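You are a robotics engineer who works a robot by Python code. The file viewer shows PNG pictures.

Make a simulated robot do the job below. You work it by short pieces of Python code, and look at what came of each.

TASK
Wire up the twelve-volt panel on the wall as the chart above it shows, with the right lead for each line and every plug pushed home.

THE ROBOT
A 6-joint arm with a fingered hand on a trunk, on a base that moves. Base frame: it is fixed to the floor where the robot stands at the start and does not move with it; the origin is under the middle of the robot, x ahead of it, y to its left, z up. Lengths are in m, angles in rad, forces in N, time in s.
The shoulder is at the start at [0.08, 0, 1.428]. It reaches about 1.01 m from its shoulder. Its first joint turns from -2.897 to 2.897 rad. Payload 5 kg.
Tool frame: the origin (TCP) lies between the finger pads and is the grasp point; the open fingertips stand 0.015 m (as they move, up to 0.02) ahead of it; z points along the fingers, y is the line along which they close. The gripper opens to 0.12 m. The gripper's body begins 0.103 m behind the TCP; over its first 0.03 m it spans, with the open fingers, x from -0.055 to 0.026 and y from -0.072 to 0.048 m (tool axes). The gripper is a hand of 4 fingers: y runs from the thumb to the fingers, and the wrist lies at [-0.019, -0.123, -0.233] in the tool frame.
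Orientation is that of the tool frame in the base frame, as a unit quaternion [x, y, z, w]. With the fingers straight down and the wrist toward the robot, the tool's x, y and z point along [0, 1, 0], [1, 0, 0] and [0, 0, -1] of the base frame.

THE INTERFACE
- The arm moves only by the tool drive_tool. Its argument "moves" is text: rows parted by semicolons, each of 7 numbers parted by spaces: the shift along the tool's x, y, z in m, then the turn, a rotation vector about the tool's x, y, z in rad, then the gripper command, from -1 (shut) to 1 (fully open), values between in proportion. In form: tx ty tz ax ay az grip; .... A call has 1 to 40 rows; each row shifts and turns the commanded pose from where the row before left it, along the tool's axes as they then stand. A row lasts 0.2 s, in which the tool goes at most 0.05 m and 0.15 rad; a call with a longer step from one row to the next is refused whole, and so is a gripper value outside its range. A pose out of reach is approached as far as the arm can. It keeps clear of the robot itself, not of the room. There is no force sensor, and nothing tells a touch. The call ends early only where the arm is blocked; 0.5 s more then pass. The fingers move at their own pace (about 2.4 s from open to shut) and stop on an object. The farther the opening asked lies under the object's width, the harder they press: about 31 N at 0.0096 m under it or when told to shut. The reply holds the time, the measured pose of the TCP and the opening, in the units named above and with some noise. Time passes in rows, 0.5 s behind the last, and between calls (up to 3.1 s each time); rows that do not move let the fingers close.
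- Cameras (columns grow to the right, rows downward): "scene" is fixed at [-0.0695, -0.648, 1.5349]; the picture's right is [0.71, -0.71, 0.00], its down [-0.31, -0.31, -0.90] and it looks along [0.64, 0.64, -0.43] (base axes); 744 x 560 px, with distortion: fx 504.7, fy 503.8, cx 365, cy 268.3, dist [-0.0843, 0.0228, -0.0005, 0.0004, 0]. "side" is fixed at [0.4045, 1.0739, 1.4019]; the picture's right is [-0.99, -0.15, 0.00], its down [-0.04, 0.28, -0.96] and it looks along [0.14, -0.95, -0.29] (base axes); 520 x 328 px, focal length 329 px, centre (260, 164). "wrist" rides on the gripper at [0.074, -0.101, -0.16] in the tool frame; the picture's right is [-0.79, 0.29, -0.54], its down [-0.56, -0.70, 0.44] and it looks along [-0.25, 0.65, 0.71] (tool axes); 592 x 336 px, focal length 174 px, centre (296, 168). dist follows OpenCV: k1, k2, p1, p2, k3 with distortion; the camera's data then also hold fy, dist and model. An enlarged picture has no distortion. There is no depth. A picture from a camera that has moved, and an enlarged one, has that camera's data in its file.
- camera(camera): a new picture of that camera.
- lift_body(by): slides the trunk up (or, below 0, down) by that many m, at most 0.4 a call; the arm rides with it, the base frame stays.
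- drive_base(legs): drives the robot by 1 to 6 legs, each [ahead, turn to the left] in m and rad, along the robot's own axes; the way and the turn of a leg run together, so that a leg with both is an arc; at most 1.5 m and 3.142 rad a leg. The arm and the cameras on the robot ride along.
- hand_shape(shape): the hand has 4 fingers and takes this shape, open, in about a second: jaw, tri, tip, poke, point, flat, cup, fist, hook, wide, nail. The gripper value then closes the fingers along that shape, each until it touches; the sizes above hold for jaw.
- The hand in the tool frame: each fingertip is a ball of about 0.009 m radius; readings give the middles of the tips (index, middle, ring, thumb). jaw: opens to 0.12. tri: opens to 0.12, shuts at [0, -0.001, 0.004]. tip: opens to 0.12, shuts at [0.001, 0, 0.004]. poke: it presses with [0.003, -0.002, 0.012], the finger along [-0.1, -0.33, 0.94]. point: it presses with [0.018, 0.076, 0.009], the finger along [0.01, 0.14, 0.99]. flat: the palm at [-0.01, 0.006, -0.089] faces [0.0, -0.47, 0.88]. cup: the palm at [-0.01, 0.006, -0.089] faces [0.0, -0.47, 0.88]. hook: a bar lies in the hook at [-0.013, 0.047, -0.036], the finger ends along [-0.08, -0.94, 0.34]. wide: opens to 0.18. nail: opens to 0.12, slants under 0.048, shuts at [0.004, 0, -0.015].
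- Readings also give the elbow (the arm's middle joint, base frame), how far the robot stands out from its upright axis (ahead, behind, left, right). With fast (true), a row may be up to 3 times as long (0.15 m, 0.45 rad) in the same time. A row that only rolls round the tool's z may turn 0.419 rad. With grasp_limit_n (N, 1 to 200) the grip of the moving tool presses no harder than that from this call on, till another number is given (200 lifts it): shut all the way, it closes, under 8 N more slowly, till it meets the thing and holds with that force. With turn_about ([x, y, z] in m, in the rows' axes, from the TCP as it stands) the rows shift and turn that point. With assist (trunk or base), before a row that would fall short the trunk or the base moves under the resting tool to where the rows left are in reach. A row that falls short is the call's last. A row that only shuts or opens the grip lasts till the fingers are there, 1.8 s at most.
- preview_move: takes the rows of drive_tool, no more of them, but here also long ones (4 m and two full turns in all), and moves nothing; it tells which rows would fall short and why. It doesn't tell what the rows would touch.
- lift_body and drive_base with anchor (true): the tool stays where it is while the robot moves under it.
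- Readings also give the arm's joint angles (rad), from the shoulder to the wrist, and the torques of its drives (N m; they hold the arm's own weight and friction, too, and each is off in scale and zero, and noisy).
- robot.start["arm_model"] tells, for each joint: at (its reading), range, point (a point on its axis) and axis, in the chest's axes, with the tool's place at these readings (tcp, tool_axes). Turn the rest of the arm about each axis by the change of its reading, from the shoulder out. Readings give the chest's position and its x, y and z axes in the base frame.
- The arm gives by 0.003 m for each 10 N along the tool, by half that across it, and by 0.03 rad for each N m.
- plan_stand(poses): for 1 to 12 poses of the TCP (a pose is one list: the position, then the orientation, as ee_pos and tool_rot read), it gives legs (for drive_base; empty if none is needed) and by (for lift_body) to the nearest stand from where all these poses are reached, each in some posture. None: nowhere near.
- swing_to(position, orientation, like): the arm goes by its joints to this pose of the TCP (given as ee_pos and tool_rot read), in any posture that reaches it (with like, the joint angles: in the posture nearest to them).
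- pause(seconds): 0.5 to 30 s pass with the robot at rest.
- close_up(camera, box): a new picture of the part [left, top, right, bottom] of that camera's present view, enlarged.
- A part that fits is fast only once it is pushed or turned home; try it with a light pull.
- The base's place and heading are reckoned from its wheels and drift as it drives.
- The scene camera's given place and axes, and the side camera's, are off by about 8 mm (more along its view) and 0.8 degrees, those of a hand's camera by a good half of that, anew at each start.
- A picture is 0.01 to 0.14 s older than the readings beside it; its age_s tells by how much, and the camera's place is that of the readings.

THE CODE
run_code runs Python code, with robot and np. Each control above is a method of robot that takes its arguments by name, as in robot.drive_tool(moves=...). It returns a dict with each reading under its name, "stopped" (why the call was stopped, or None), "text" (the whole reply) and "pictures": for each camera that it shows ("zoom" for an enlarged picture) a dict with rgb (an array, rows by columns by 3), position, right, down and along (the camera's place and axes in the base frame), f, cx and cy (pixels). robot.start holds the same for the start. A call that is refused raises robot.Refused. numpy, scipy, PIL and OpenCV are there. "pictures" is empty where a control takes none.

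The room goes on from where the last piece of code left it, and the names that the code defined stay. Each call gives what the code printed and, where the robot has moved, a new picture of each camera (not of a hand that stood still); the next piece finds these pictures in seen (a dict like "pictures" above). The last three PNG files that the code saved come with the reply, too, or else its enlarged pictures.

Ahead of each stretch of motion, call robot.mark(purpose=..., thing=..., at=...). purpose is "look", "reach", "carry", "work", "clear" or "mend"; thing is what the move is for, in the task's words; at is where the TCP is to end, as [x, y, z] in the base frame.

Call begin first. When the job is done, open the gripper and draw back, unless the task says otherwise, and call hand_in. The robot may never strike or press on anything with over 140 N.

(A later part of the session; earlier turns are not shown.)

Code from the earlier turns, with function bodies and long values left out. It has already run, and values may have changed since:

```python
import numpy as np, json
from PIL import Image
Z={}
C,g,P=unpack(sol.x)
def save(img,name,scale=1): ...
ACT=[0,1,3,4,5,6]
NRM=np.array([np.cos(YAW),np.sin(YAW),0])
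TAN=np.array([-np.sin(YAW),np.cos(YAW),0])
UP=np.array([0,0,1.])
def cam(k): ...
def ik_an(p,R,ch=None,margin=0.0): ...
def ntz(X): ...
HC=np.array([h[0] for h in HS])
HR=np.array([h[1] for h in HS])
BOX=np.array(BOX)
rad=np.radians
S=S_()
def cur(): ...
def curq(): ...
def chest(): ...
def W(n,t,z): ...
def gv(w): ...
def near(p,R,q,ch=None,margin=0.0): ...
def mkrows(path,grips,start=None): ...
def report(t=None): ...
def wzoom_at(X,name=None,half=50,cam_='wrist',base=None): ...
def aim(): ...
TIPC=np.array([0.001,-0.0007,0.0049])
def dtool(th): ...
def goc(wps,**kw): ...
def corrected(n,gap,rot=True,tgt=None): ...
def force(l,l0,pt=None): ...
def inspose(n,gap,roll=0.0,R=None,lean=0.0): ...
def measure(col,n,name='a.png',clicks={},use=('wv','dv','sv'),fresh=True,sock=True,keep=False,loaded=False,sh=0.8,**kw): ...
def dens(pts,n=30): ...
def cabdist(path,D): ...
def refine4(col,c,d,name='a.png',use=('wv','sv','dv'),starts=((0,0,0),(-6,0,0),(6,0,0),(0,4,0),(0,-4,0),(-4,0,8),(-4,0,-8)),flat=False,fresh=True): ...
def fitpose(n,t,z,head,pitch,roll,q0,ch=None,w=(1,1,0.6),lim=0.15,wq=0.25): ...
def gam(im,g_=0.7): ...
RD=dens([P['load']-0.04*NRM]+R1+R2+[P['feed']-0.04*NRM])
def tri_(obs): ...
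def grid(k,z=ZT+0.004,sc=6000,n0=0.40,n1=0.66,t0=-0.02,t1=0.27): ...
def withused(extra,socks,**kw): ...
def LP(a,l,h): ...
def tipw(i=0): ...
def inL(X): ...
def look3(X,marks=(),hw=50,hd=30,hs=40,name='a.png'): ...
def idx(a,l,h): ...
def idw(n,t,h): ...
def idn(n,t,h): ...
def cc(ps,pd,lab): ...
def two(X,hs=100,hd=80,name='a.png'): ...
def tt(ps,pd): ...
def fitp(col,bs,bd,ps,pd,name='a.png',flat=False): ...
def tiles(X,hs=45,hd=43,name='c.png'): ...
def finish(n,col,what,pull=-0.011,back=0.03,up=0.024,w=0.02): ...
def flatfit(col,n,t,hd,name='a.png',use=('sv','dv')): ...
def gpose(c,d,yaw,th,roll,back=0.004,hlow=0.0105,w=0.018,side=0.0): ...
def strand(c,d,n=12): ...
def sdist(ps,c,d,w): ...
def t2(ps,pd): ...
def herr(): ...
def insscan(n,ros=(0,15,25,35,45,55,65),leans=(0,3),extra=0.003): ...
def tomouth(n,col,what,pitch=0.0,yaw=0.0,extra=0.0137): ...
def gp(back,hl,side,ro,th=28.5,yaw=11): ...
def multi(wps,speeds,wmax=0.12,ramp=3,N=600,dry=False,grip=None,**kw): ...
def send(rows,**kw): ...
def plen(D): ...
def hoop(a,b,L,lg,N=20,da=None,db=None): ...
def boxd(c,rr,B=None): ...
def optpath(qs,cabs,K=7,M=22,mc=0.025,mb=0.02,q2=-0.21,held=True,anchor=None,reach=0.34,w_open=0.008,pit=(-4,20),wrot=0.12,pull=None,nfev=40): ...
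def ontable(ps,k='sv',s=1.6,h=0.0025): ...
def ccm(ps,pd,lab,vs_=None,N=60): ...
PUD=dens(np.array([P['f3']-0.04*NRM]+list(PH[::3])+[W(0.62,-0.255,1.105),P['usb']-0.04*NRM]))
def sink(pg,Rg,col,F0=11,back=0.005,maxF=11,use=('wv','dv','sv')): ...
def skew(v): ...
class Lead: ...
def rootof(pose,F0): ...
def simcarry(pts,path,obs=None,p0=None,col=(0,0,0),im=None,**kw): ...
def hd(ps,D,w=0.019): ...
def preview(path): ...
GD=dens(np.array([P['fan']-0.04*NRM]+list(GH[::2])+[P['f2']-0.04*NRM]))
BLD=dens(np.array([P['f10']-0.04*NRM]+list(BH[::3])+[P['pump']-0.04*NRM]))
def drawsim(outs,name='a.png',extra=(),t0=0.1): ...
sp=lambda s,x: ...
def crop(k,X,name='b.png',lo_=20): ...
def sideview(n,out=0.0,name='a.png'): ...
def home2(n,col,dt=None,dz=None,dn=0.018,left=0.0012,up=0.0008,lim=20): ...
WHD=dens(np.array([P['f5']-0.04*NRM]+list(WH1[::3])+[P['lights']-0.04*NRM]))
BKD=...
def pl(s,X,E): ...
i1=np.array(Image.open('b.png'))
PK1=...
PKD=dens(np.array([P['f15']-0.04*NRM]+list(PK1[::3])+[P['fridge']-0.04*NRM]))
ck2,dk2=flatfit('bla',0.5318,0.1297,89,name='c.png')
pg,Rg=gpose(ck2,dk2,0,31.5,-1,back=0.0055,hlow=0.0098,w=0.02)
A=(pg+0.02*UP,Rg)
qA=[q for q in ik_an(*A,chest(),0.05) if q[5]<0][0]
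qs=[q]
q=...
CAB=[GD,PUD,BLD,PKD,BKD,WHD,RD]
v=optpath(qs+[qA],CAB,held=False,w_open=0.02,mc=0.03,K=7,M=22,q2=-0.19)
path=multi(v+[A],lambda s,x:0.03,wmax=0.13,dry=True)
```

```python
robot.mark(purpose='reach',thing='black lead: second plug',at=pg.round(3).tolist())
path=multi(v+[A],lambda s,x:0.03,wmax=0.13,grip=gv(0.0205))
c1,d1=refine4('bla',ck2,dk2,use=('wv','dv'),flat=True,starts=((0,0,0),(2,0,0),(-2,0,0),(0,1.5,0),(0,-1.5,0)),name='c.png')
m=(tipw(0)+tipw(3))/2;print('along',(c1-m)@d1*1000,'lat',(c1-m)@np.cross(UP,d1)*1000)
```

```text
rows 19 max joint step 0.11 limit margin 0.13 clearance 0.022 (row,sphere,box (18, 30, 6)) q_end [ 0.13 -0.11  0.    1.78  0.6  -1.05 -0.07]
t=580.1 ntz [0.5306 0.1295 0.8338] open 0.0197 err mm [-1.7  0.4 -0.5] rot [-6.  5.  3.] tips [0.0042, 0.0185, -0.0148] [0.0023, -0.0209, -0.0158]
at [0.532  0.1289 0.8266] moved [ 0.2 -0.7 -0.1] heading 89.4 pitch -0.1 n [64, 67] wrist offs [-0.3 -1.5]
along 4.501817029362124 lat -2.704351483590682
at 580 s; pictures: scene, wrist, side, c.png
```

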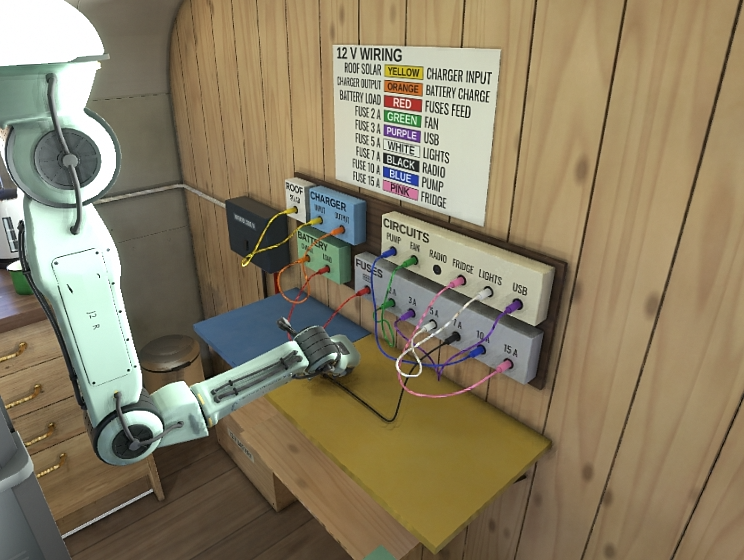

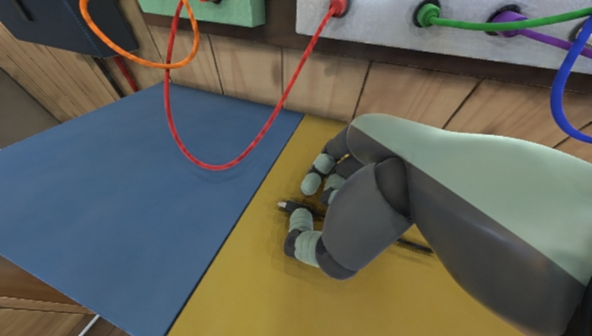

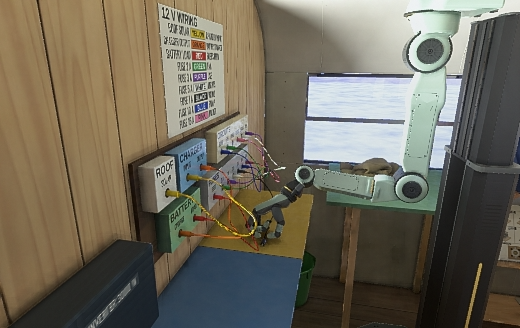

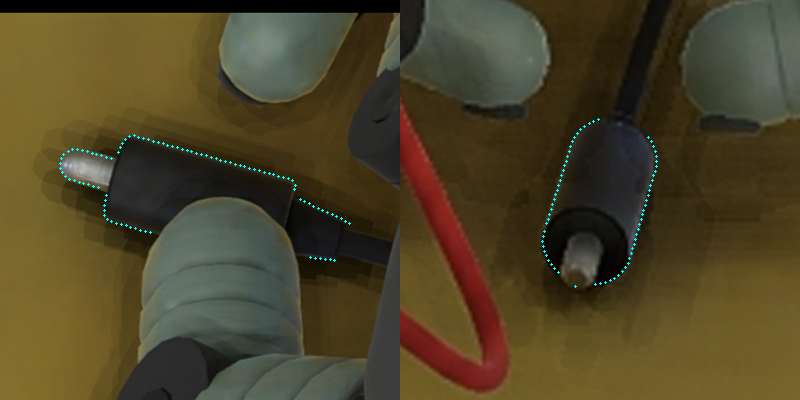

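```python
pg,Rg=gpose(c1,d1,0,31.5,-0.5,back=0.005,hlow=0.0098,w=0.02,side=-0.0012)
f=sink(pg,Rg,'bla',use=('wv','dv'))
```

```text
rows 3 max joint step 0.03 limit margin 0.81 clearance 0.002 (row,sphere,box (2, 30, 6)) q_end [ 0.13 -0.1   0.    1.71  0.61 -1.01 -0.1 ]
t=580.9 ntz [0.532  0.1281 0.8139] open 0.0203 err mm [-1.5 -0.8 -0.5] rot [-6.  3.  2.] tips [0.0042, 0.0185, -0.0148] [0.0038, -0.0206, -0.0168]
force [ 1.2 -0.3 -5. ] tips over axis [2.3 3.6]
t=581.7 ntz [0.5324 0.1279 0.8138] open 0.0105 tips [0.0047, 0.0126, -0.0141] [0.0045, -0.0166, -0.0171]
force [ 0.9 -0.5 -5.1] tips over plug axis mm [1.9, 4.2]
others []
dir [-0.085  0.996 -0.012] hand err [ 0.8 -0.4  0.8] n [86, 54] sd tip [0.24 0.71 0.54] tip-sock mm None
plug centre from tips mm: along 6.0 side -0.6 below 4.1 tips apart 29.4 tilt 31.7
at 582 s; pictures: scene, wrist, side, a.png
```

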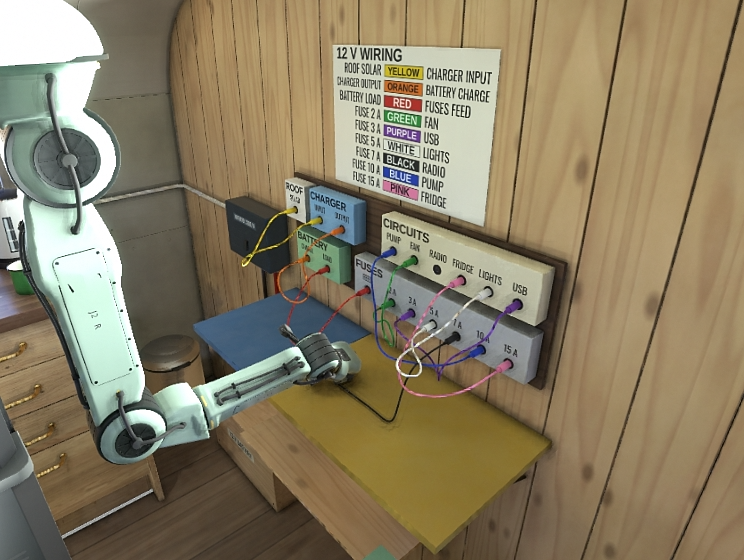

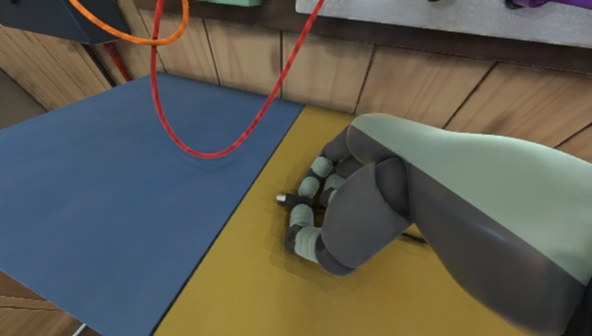

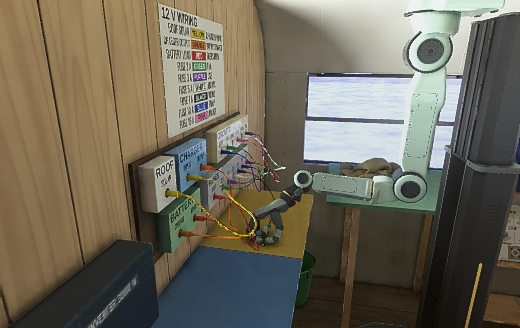

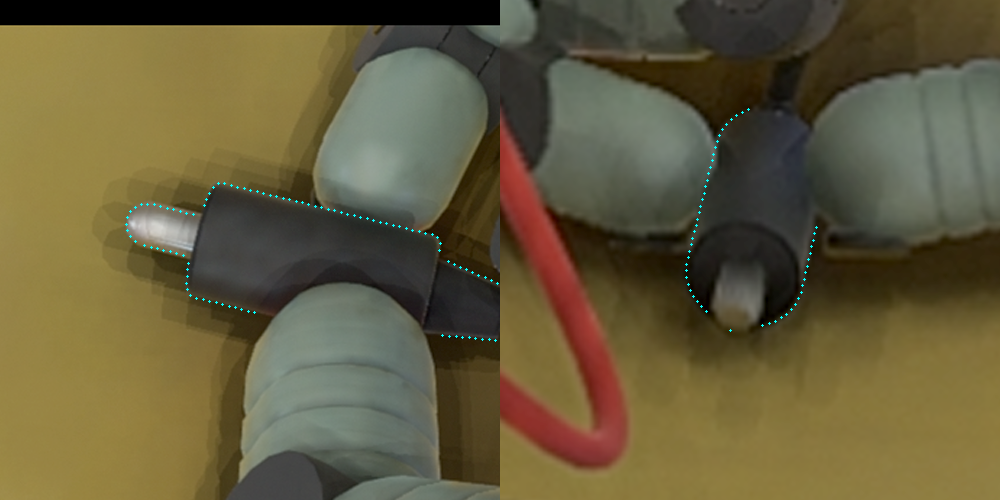

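```python
insscan('radio',ros=(-5,0,2,4,6))
B=inspose('radio',0.018,roll=rad(2));B=(B[0]+0.002*UP,B[1]);qB=[q for q in ik_an(*B,chest(),0.05) if q[5]<0][0];print(qB.round(2))
q=curq();qs=[q]
for vv in [(0.515,0.09,0.92,75,5,0),(0.505,0.04,1.02,50,12,0),(0.53,-0.02,1.10,25,12,0),(0.59,-0.058,1.125,5,5,0)]:
    q,_=fitpose(*vv,q);qs.append(q)
an=P['f7']-0.04*NRM
def pl(s,X,E):
    pt=np.array([np.degrees(np.arcsin(e[3][2])) for e in E]);i=len(s)-2
    return np.r_[(pt-12*np.sin(np.pi*s))*0.012,(ntz(X[i])[1:]-ntz(X[-1])[1:])*20]
v=optpath(qs+[qB],[GD,PUD,BLD,PKD,WHD,RD],anchor=an,mc=0.03,reach=0.36,pull=pl,q2=-0.19,K=8,M=24)
v0=[(S.cmd[0]+W(-0.002,-0.003,0.011),S.cmd[1])]
path=multi(v0+v+[B],lambda s,x:0.021,dry=True);t_=preview(path)
```

```text
radio lean 0  | -5: 4(22,26) | 0: 5(22,26) | 2: 6(25,30) | 4: 4(25,30) | 6: 2(25,30)
radio lean 3  | -5: 5(22,26) | 0: 5(25,30) | 2: 4(25,30) | 4: 2(25,30) | 6: -0(25,30)
[-0.04  0.37  0.    2.04 -0.72 -1.87  1.49]
[ 0.13 -0.1   1.72  0.6  -1.02 -0.1 ] [0.529 0.129 0.825] head 91 pitch -1 roll -0 cab 71(14) box -1(45)
[ 0.15 -0.14  1.85  0.53 -1.1   0.13] [0.524 0.117 0.862] head 83 pitch 3 roll 4 cab 51(15) box 33(30)
[ 0.17 -0.16  1.98  0.47 -1.19  0.36] [0.519 0.105 0.899] head 74 pitch 6 roll 8 cab 31(16) box 64(30)
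[ 0.18 -0.18  2.11  0.4  -1.27  0.58] [0.516 0.092 0.935] head 64 pitch 8 roll 11 cab 32(8) box 91(25)
[ 0.18 -0.19  2.22  0.32 -1.34  0.78] [0.514 0.078 0.97 ] head 55 pitch 10 roll 14 cab 32(25) box 97(25)
[ 0.17 -0.19  2.32  0.23 -1.41  0.97] [0.515 0.061 1.004] head 46 pitch 11 roll 15 cab 34(25) box 103(25)
[ 0.15 -0.17  2.4   0.11 -1.48  1.11] [0.52  0.042 1.035] head 38 pitch 11 roll 15 cab 30(25) box 116(25)
[ 0.12 -0.12  2.45 -0.02 -1.55  1.23] [0.531 0.021 1.062] head 30 pitch 11 roll 13 cab 34(25) box 112(25)
[ 0.08 -0.04  2.45 -0.17 -1.63  1.3 ] [ 0.547 -0.002  1.084] head 23 pitch 10 roll 11 cab 41(44) box 88(44)
[ 0.04  0.05  2.42 -0.33 -1.71  1.36] [ 0.566 -0.023  1.103] head 16 pitch 8 roll 8 cab 30(44) box 66(44)
[ 0.01  0.16  2.34 -0.49 -1.8   1.4 ] [ 0.589 -0.043  1.116] head 9 pitch 6 roll 6 cab 36(44) box 53(44)
[-0.02  0.27  2.21 -0.62 -1.85  1.44] [ 0.618 -0.057  1.12 ] head 2 pitch 3 roll 4 cab 31(22) box 46(22)
[-0.04  0.37  2.04 -0.72 -1.87  1.49] [ 0.651 -0.065  1.116] head -4 pitch -0 roll 2 cab 17(22) box 16(22)
rows 23 max joint step 0.15 limit margin 0.11 clearance 0.009 (row,sphere,box (0, 30, 6)) q_end [-0.04  0.37  0.    2.04 -0.72 -1.87  1.49]
every row is in reach
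fingertips at the last pose, as now bent (base frame): [[0.64, -0.123, 1.117], [0.606, -0.103, 1.145], [0.582, -0.097, 1.142], [0.64, -0.093, 1.12]]
at 582 s; pictures: scene, wrist, side
```

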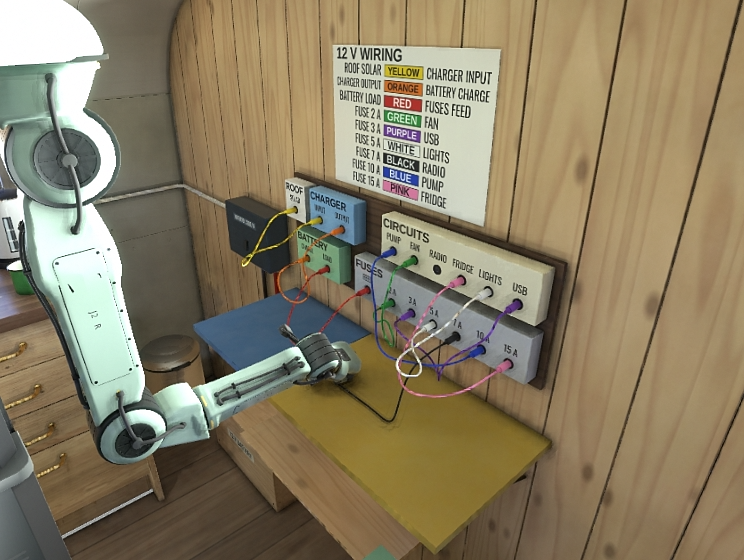

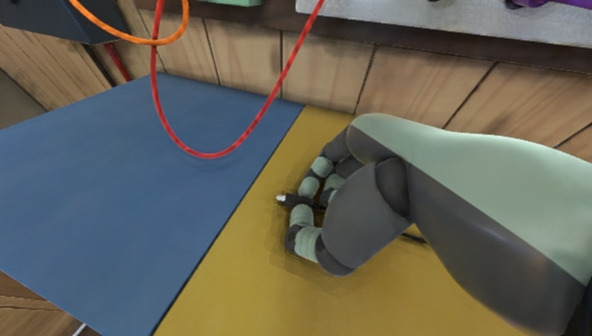

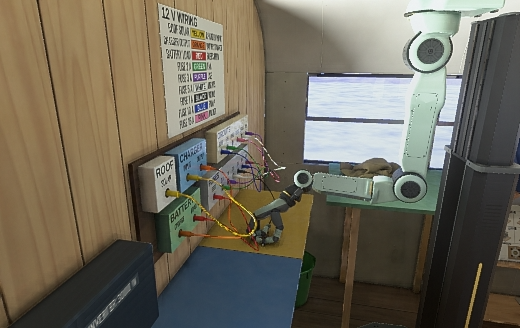

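```python
robot.mark(purpose='carry',thing='black lead: second plug to RADIO',at=B[0].round(3).tolist())
S.L0=S.log[-1]
send(['0 0 0 0 0 0 -1']+mkrows(path,-1,S.cmd),grasp_limit_n=13);report(B)
f=measure('bla','radio')
xy=crop('dv',S.f['c']+0.02*S.f['d'],lo_=0.5)
```

```text
t=587.0 ntz [ 0.6506 -0.0674  1.1031] open 0.0059 err mm [ 1.  -0.1 -1.6] rot [-7.  4.  1.] tips [0.0064, 0.009, -0.0135] [0.0029, -0.0161, -0.0166]
landmark f3 [2.3 0.4] [97]
landmark fan [-1.   0.8] [80]
landmark usb [2.5 0.7] [102]
landmark f7 [2.1 0.8] [47]
landmark f5 [1.5 0.7] [75]
landmark fridge [0.5 0.4] [88]
socket in wrist view (array([4.3, 7.7]), 0.75) others ['f3_p', 'fan_p', 'usb_p', 'f7_p', 'f5_p', 'fridge_p']
dir [0.998 0.056 0.037] hand err [ 1.  -1.   0.4] n [86, 50] sd tip [0.11 0.2  0.12] tip-sock mm [-16.5   1.7   1.1]
plug centre from tips mm: along 5.5 side -0.5 below 5.1 tips apart 25.5 tilt 29.4
crop 189 115
at 587 s; pictures: scene, wrist, side, a.png, b.png
```

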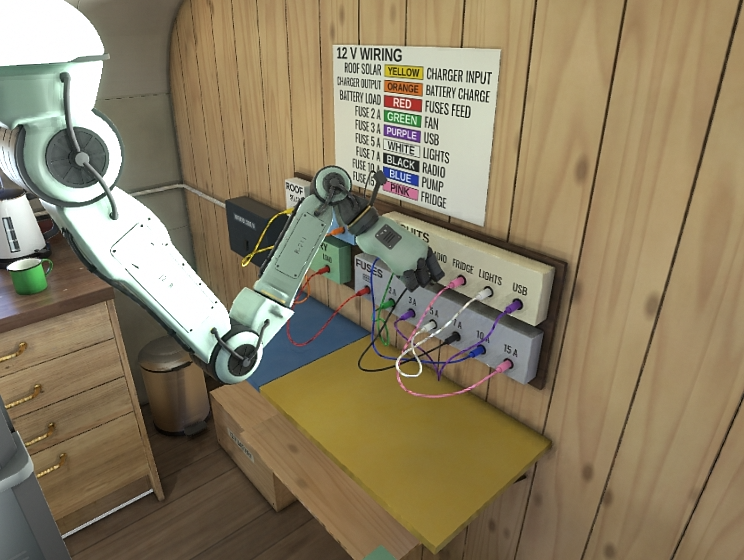

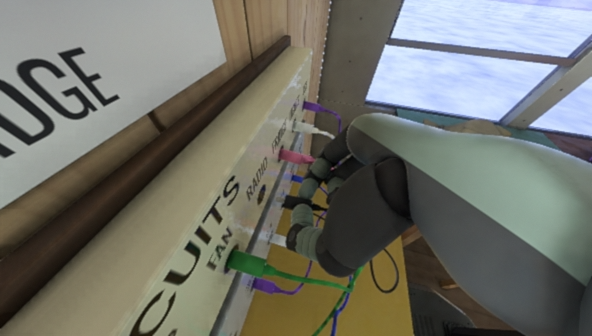

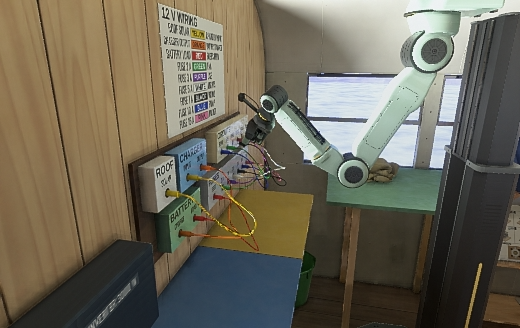

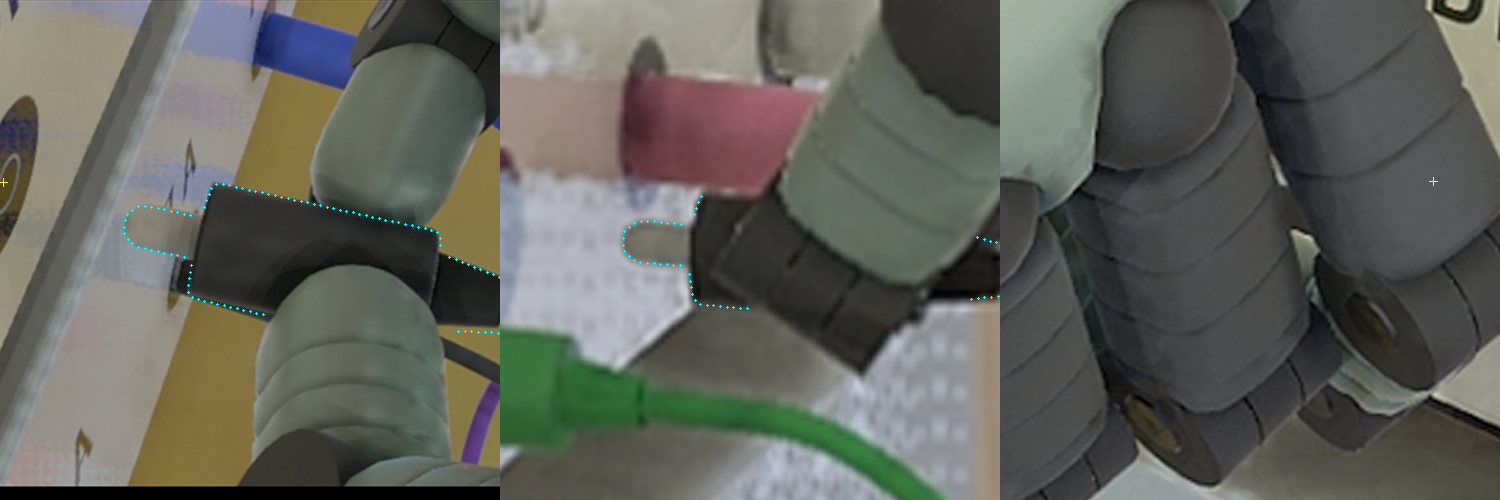

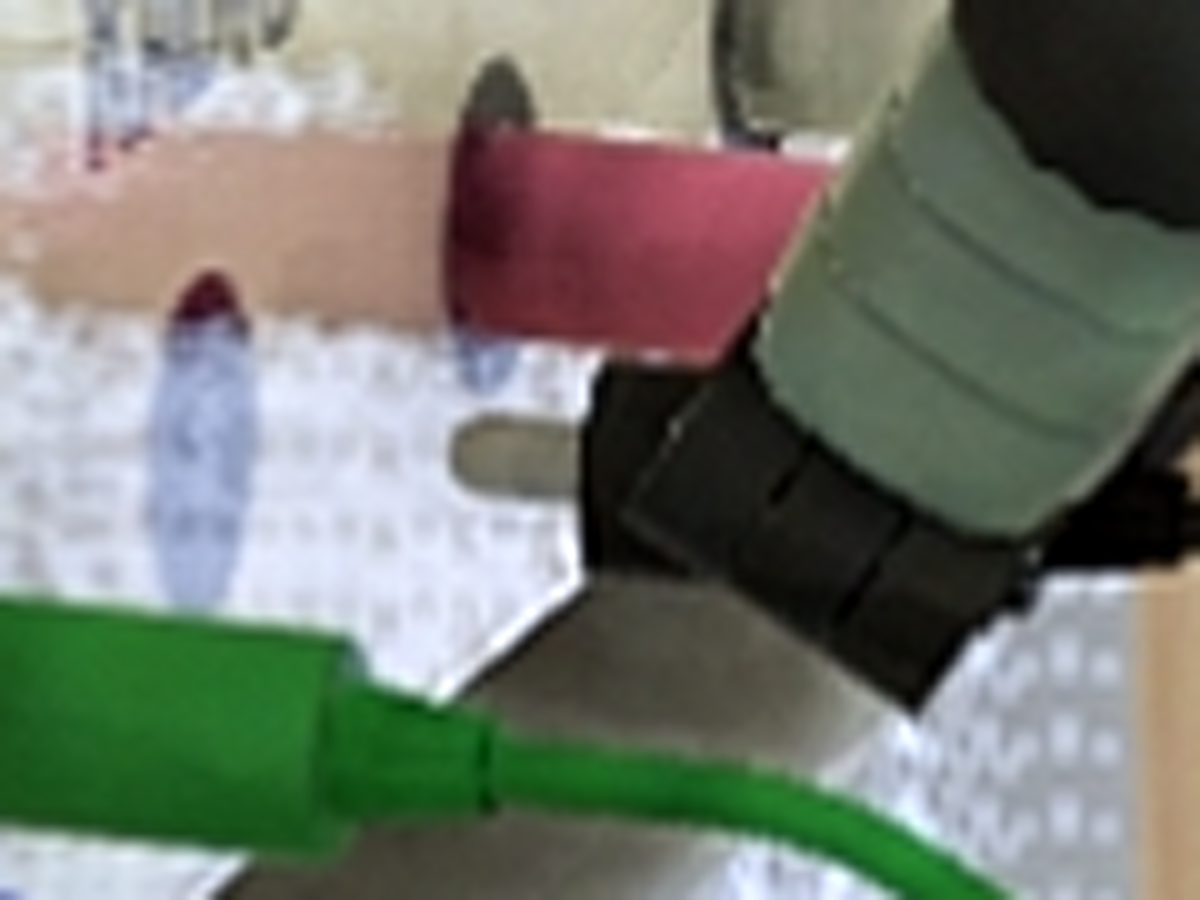

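```python
f=measure('bla','radio',fresh=False,clicks={1:xy+np.array([49.0,45.6]),('r',1):xy+np.array([118.0,51.8])})
T=corrected('radio',0.002,tgt=NRM+np.tan(rad(0.5))*UP+np.tan(rad(0.7))*TAN)
c_=T[0]+0.016*NRM+HC@T[1].T;D_=np.array([boxd(c_,HR,BOX[[i]]).min() for i in range(len(BOX))]);print([(int(i),round(D_[i]*1000,1),int(boxd(c_,HR,BOX[[i]]).argmin())) for i in np.argsort(D_)[:5]])
q_=near(*T,curq(),margin=0.04);print(q_);assert D_.min()>0.003 and q_ is not None
f=tomouth('radio','bla','black lead: push the plug into RADIO',pitch=0.5,yaw=0.7)
```

```text
socket in wrist view (array([4.3, 7.7]), 0.75) others ['f3_p', 'fan_p', 'usb_p', 'f7_p', 'f5_p', 'fridge_p']
dir [0.997 0.06  0.045] hand err [ 1.  -1.   0.4] n [86, 49] sd tip [0.1  0.2  0.11] tip-sock mm [-16.5   1.7   1.1]
plug centre from tips mm: along 5.5 side -0.4 below 5.3 tips apart 25.5 tilt 28.9
[(26, np.float64(6.9), 22), (30, np.float64(9.0), 25), (1, np.float64(9.8), 22), (27, np.float64(11.0), 22), (31, np.float64(12.1), 25)]
[-0.0475  0.4238  0.      1.9587 -0.7475 -1.9048  1.5132]
q [-0.05  0.42  0.    1.96 -0.75 -1.9   1.51] clear at home (np.float64(0.00692244016860688), (np.int64(22), np.int64(26)))
rows 2 max joint step 0.04 limit margin 0.10 clearance 0.009 (row,sphere,box (1, 22, 26)) q_end [-0.05  0.42  0.    1.96 -0.75 -1.9   1.51]
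t=587.7 ntz [ 0.6634 -0.0675  1.103 ] open 0.0059 err mm [-0.2  0.2 -1.6] rot [-6.  5.  1.] tips [0.0064, 0.009, -0.0135] [0.0029, -0.0161, -0.0166]
landmark f3 [1.3 1.2] [99]
landmark fan [0.2 2. ] [78]
landmark usb [1.6 0.5] [105]
landmark f5 [0.4 1.3] [51]
socket in wrist view (array([4.9, 6.9]), 0.53) others ['f3_p', 'fan_p', 'usb_p', 'f5_p']
dir [1.    0.012 0.008] hand err [ 1.2 -0.9  0.4] n [86, 49, 84, 45] sd tip [0.11 0.19 0.12] tip-sock mm [-2.2  0.8  0.3]
plug centre from tips mm: along 5.5 side -0.4 below 5.2 tips apart 25.5 tilt 29.0
at 588 s; pictures: scene, wrist, side, a.png
```

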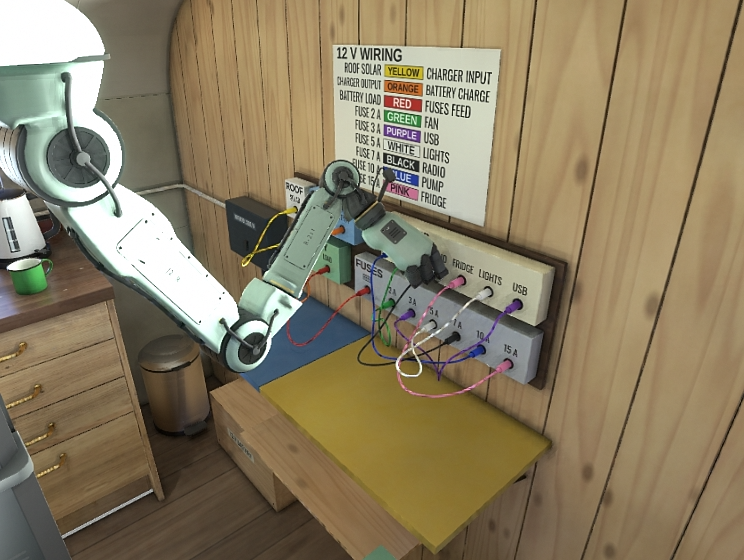

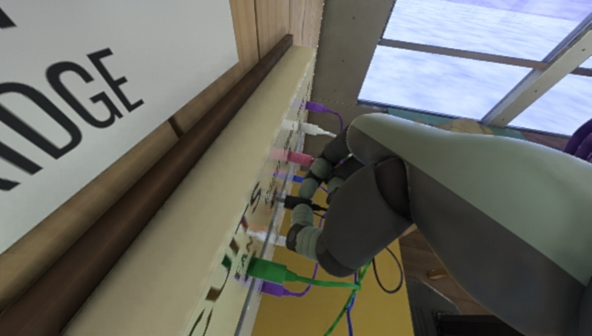

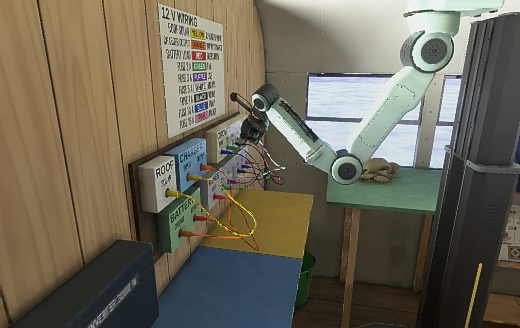

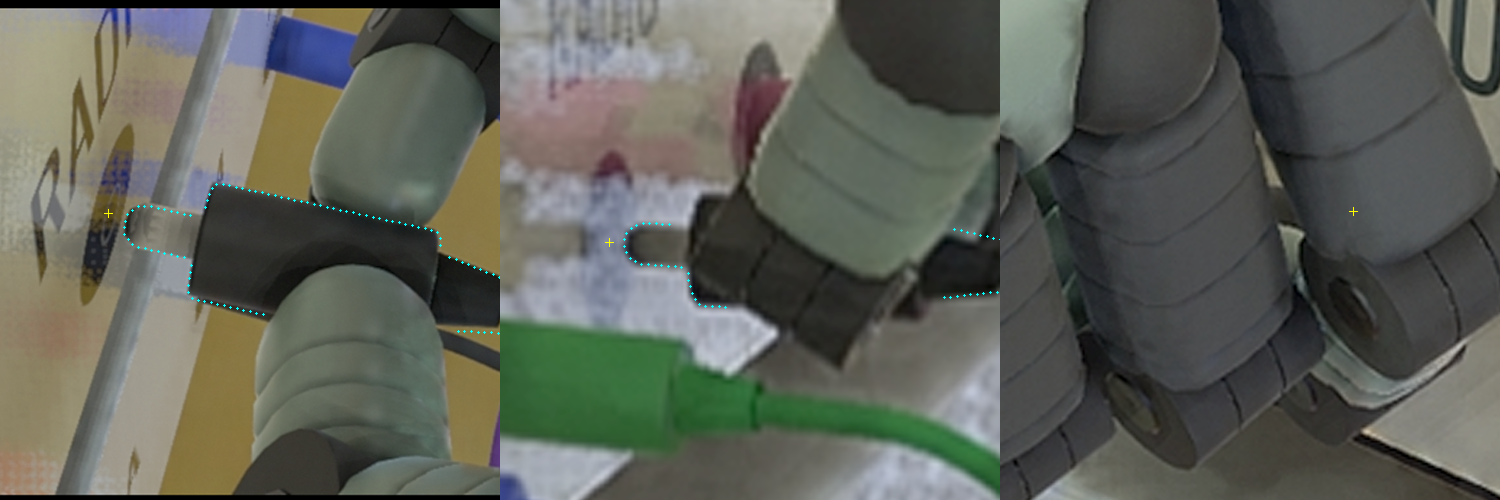

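```python
home2('radio','bla',dt=-0.0005,dz=-0.0002,dn=0.0178,up=0.0,left=0.0012)
```

```text
rows 7 max joint step 0.01 limit margin 0.11 clearance 0.006 (row,sphere,box (6, 22, 1)) q_end [-0.04  0.46  0.    1.89 -0.74 -1.88  1.53]
t=589.5 ntz [ 0.6795 -0.0675  1.1044] open 0.0049 err mm [-4.1 -0.5  0. ] rot [-4.  2.  1.] tips [0.0069, 0.0109, -0.0142] [-0.0004, -0.0153, -0.0172]
force [ 9.7 -0.8 -0.7]
tips [-15.3 -13.6   5.4] [-21.2  13.1   5.2]
at 589 s; pictures: scene, wrist, side, b.png, c.png
```

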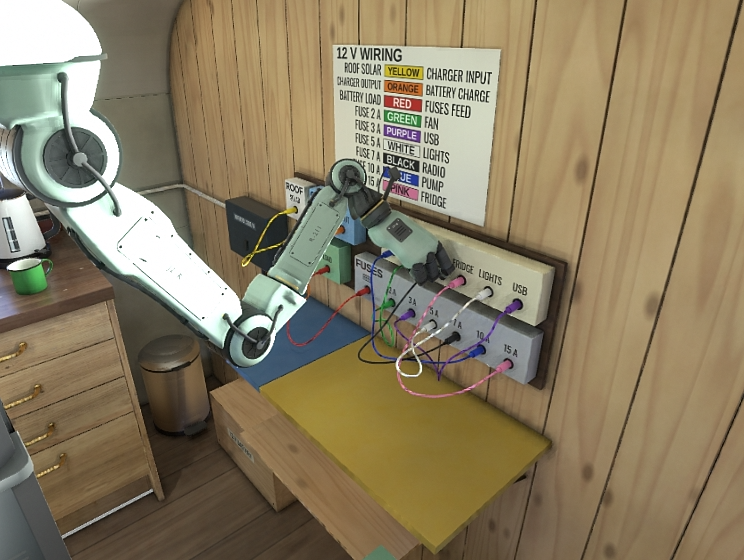

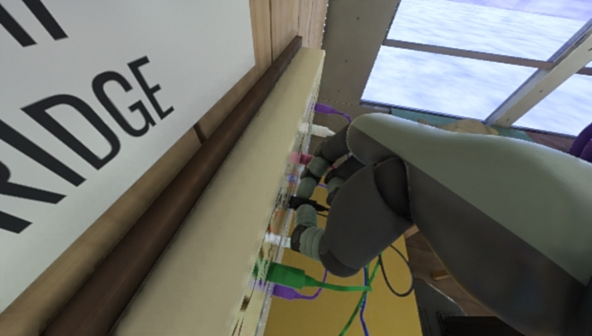

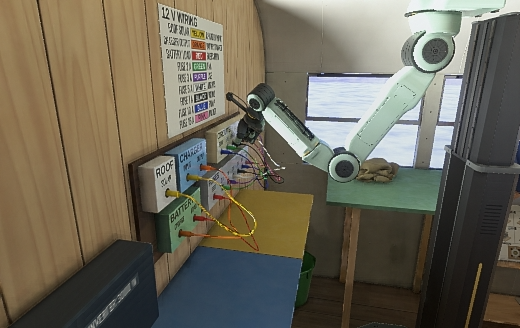

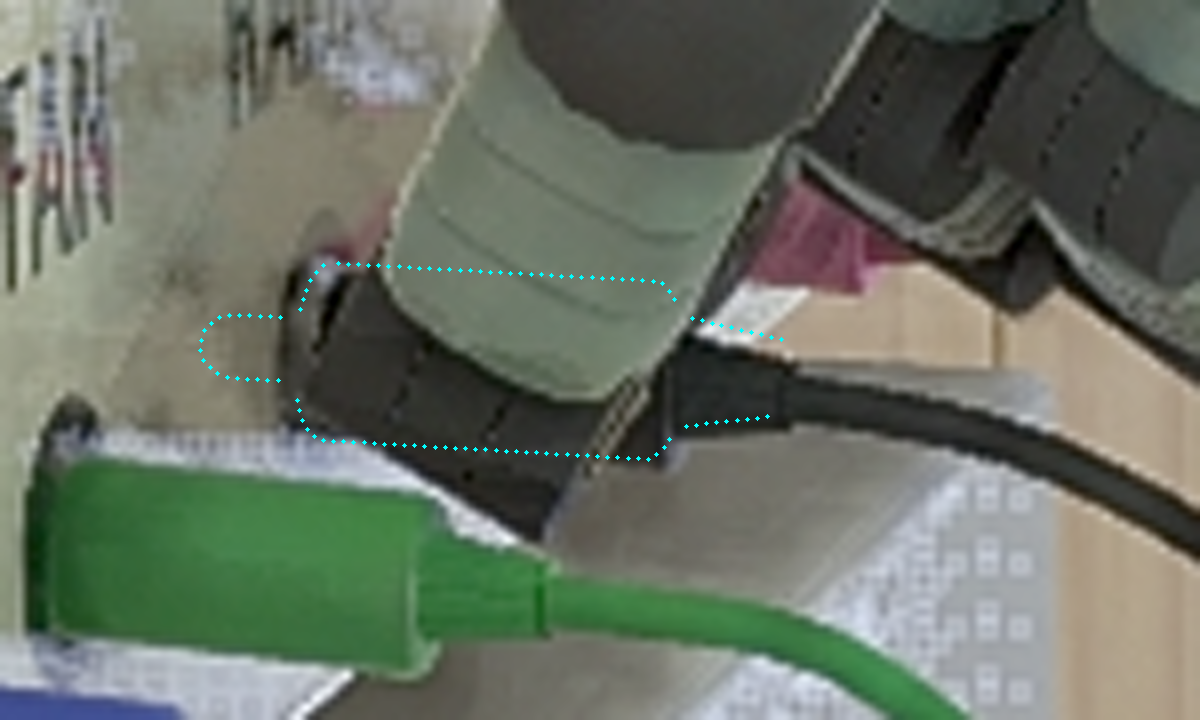

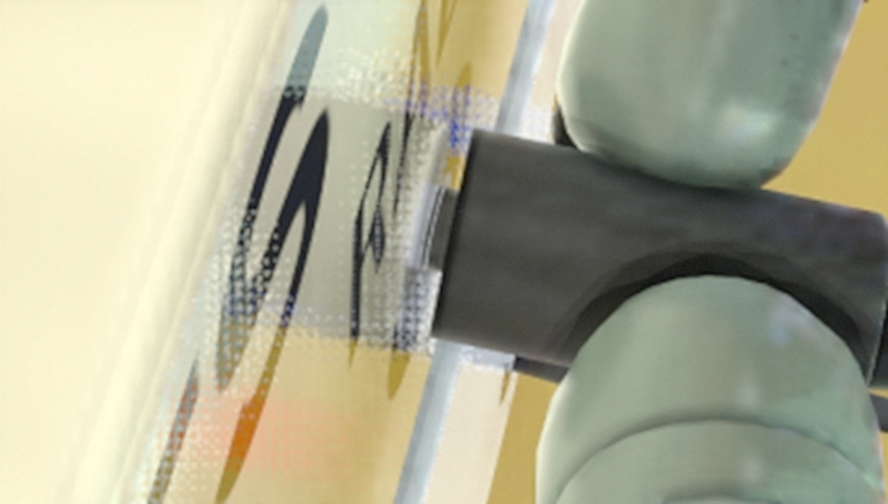

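```python
goc([(S.cmd[0]+W(0.001,0.001,0.001),S.cmd[1]),(S.cmd[0]+W(0.0032,0.0012,0.001),S.cmd[1])],vmax=0.002,ramp=1,settle=0,force=True,grasp_limit_n=22);print('force',force(S.log[-1],S.L0)[0])
sideview('radio',name='b.png');wzoom_at(P['radio'],'wv',half=28);save(gam(Z['wv']['rgb']),'c.png',1.5)
```

```text
rows 3 max joint step 0.02 limit margin 0.13 clearance 0.003 (row,sphere,box (2, 22, 1)) q_end [-0.05  0.47  0.    1.87 -0.74 -1.88  1.54]
t=590.2 ntz [ 0.6803 -0.0658  1.1053] open 0.0048 err mm [-6.5 -0.  -0.1] rot [-6.  3.  1.] tips [0.0057, 0.0105, -0.0138] [0.0002, -0.0148, -0.0177]
force [13.3  1.8  0.8]
tips [-15.4 -11.4   5.4] [-20.2  14.3   6.8]
at 590 s; pictures: scene, wrist, side, b.png, c.png
```

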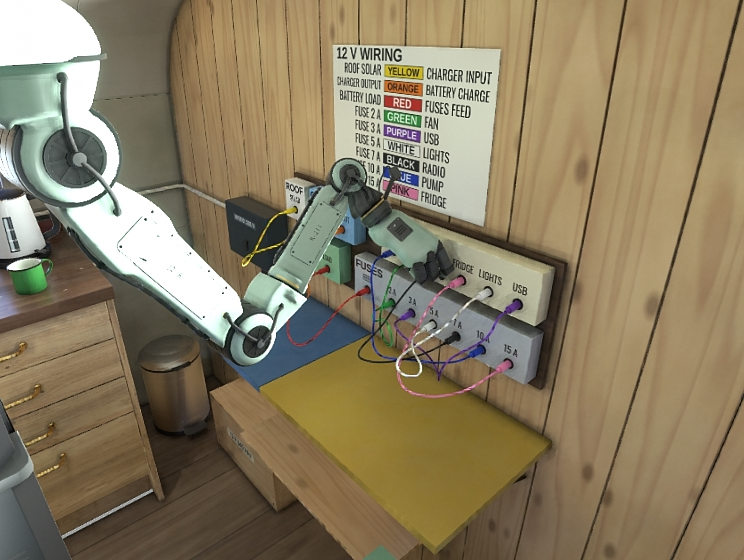

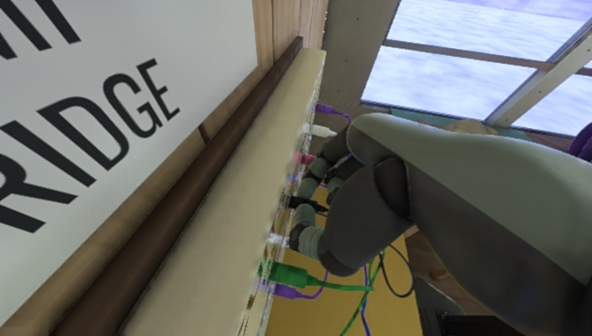

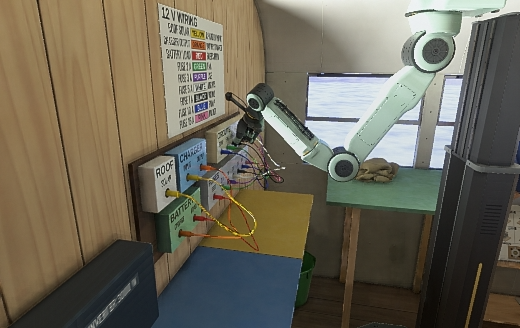

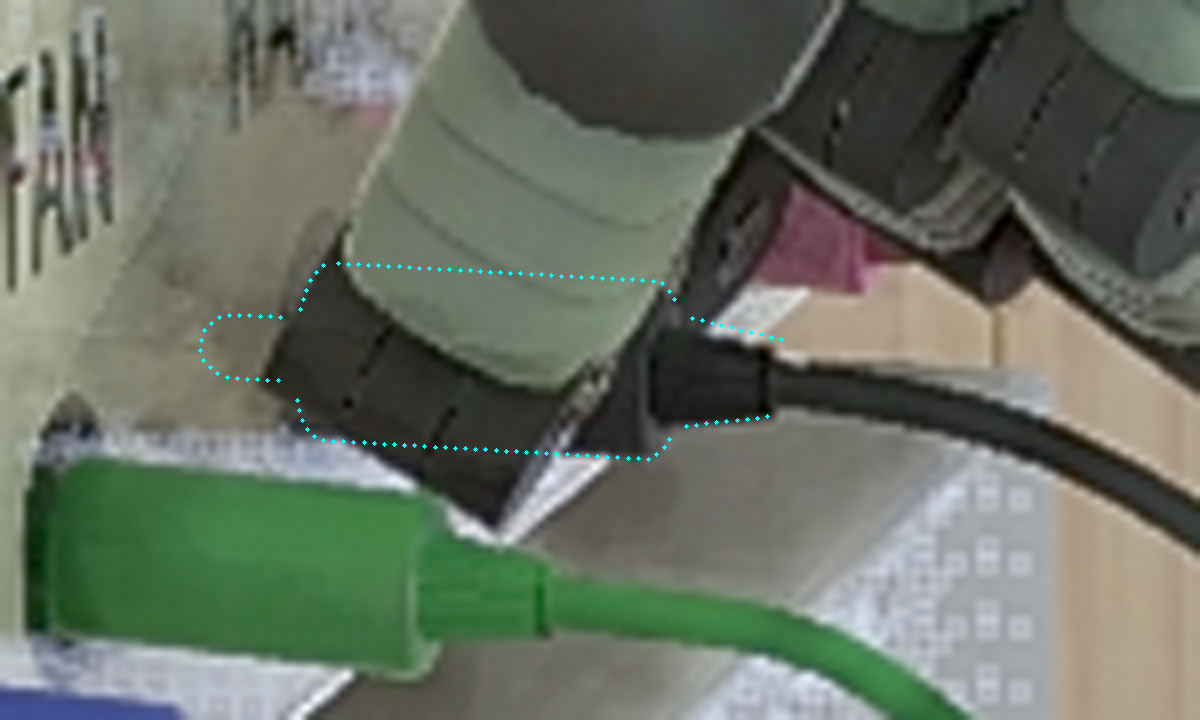

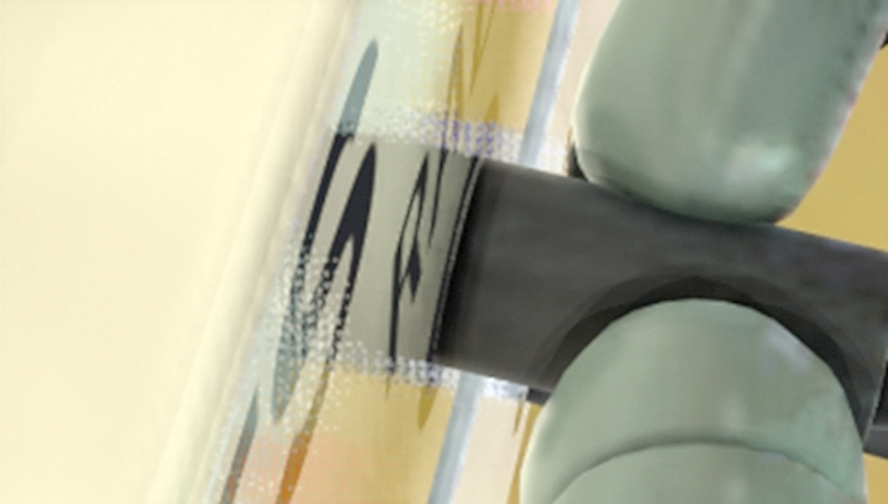

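```python
S.dt=cur()[1].T@NRM;S.ct=cur()[1].T@(P['radio']-0.014*NRM-cur()[0]);print(S.dt,S.ct)
print(finish('radio','bla','black lead in RADIO',pull=-0.0115,w=0.0165,back=0.028,up=0.026))
i1=np.array(Image.open('b.png'));save(i1,'c.png')
two(W(0.55,-0.04,1.0),hs=125,hd=75);vs=[cam('sv'),cam('dv')]
```

```text
[ 0.8679 -0.0751  0.491 ] [ 0.0033 -0.0008 -0.0086]
rows 4 max joint step 0.01 limit margin 0.12 clearance 0.005 (row,sphere,box (0, 22, 1)) q_end [-0.05  0.46  0.    1.91 -0.74 -1.89  1.53]
t=591.4 ntz [ 0.6778 -0.0658  1.1033] open 0.0039 err mm [ 2.5 -0.  -2.1] rot [-4.  5.  3.] tips [0.0057, 0.0105, -0.0138] [0.0031, -0.0151, -0.0167]
pull force [-5.6  1.8  0.1]
turned by 1.6
rows 4 max joint step 0.05 limit margin 0.06 clearance 0.010 (row,sphere,box (0, 22, 26)) q_end [-0.06  0.42  0.    2.05 -0.78 -1.95  1.45]
t=594.1 ntz [ 0.6472 -0.0665  1.1299] open 0.0178 err mm [-0.4  0.3 -1.6] rot [-6.  2. -2.] tips [0.0036, 0.0182, -0.0141] [0.0031, -0.0193, -0.0169]
(np.float64(-0.38), array([ 0.996, -0.051,  0.079]), [101, 72])
True
at 594 s; pictures: scene, wrist, side, c.png, a.png, b.png
```

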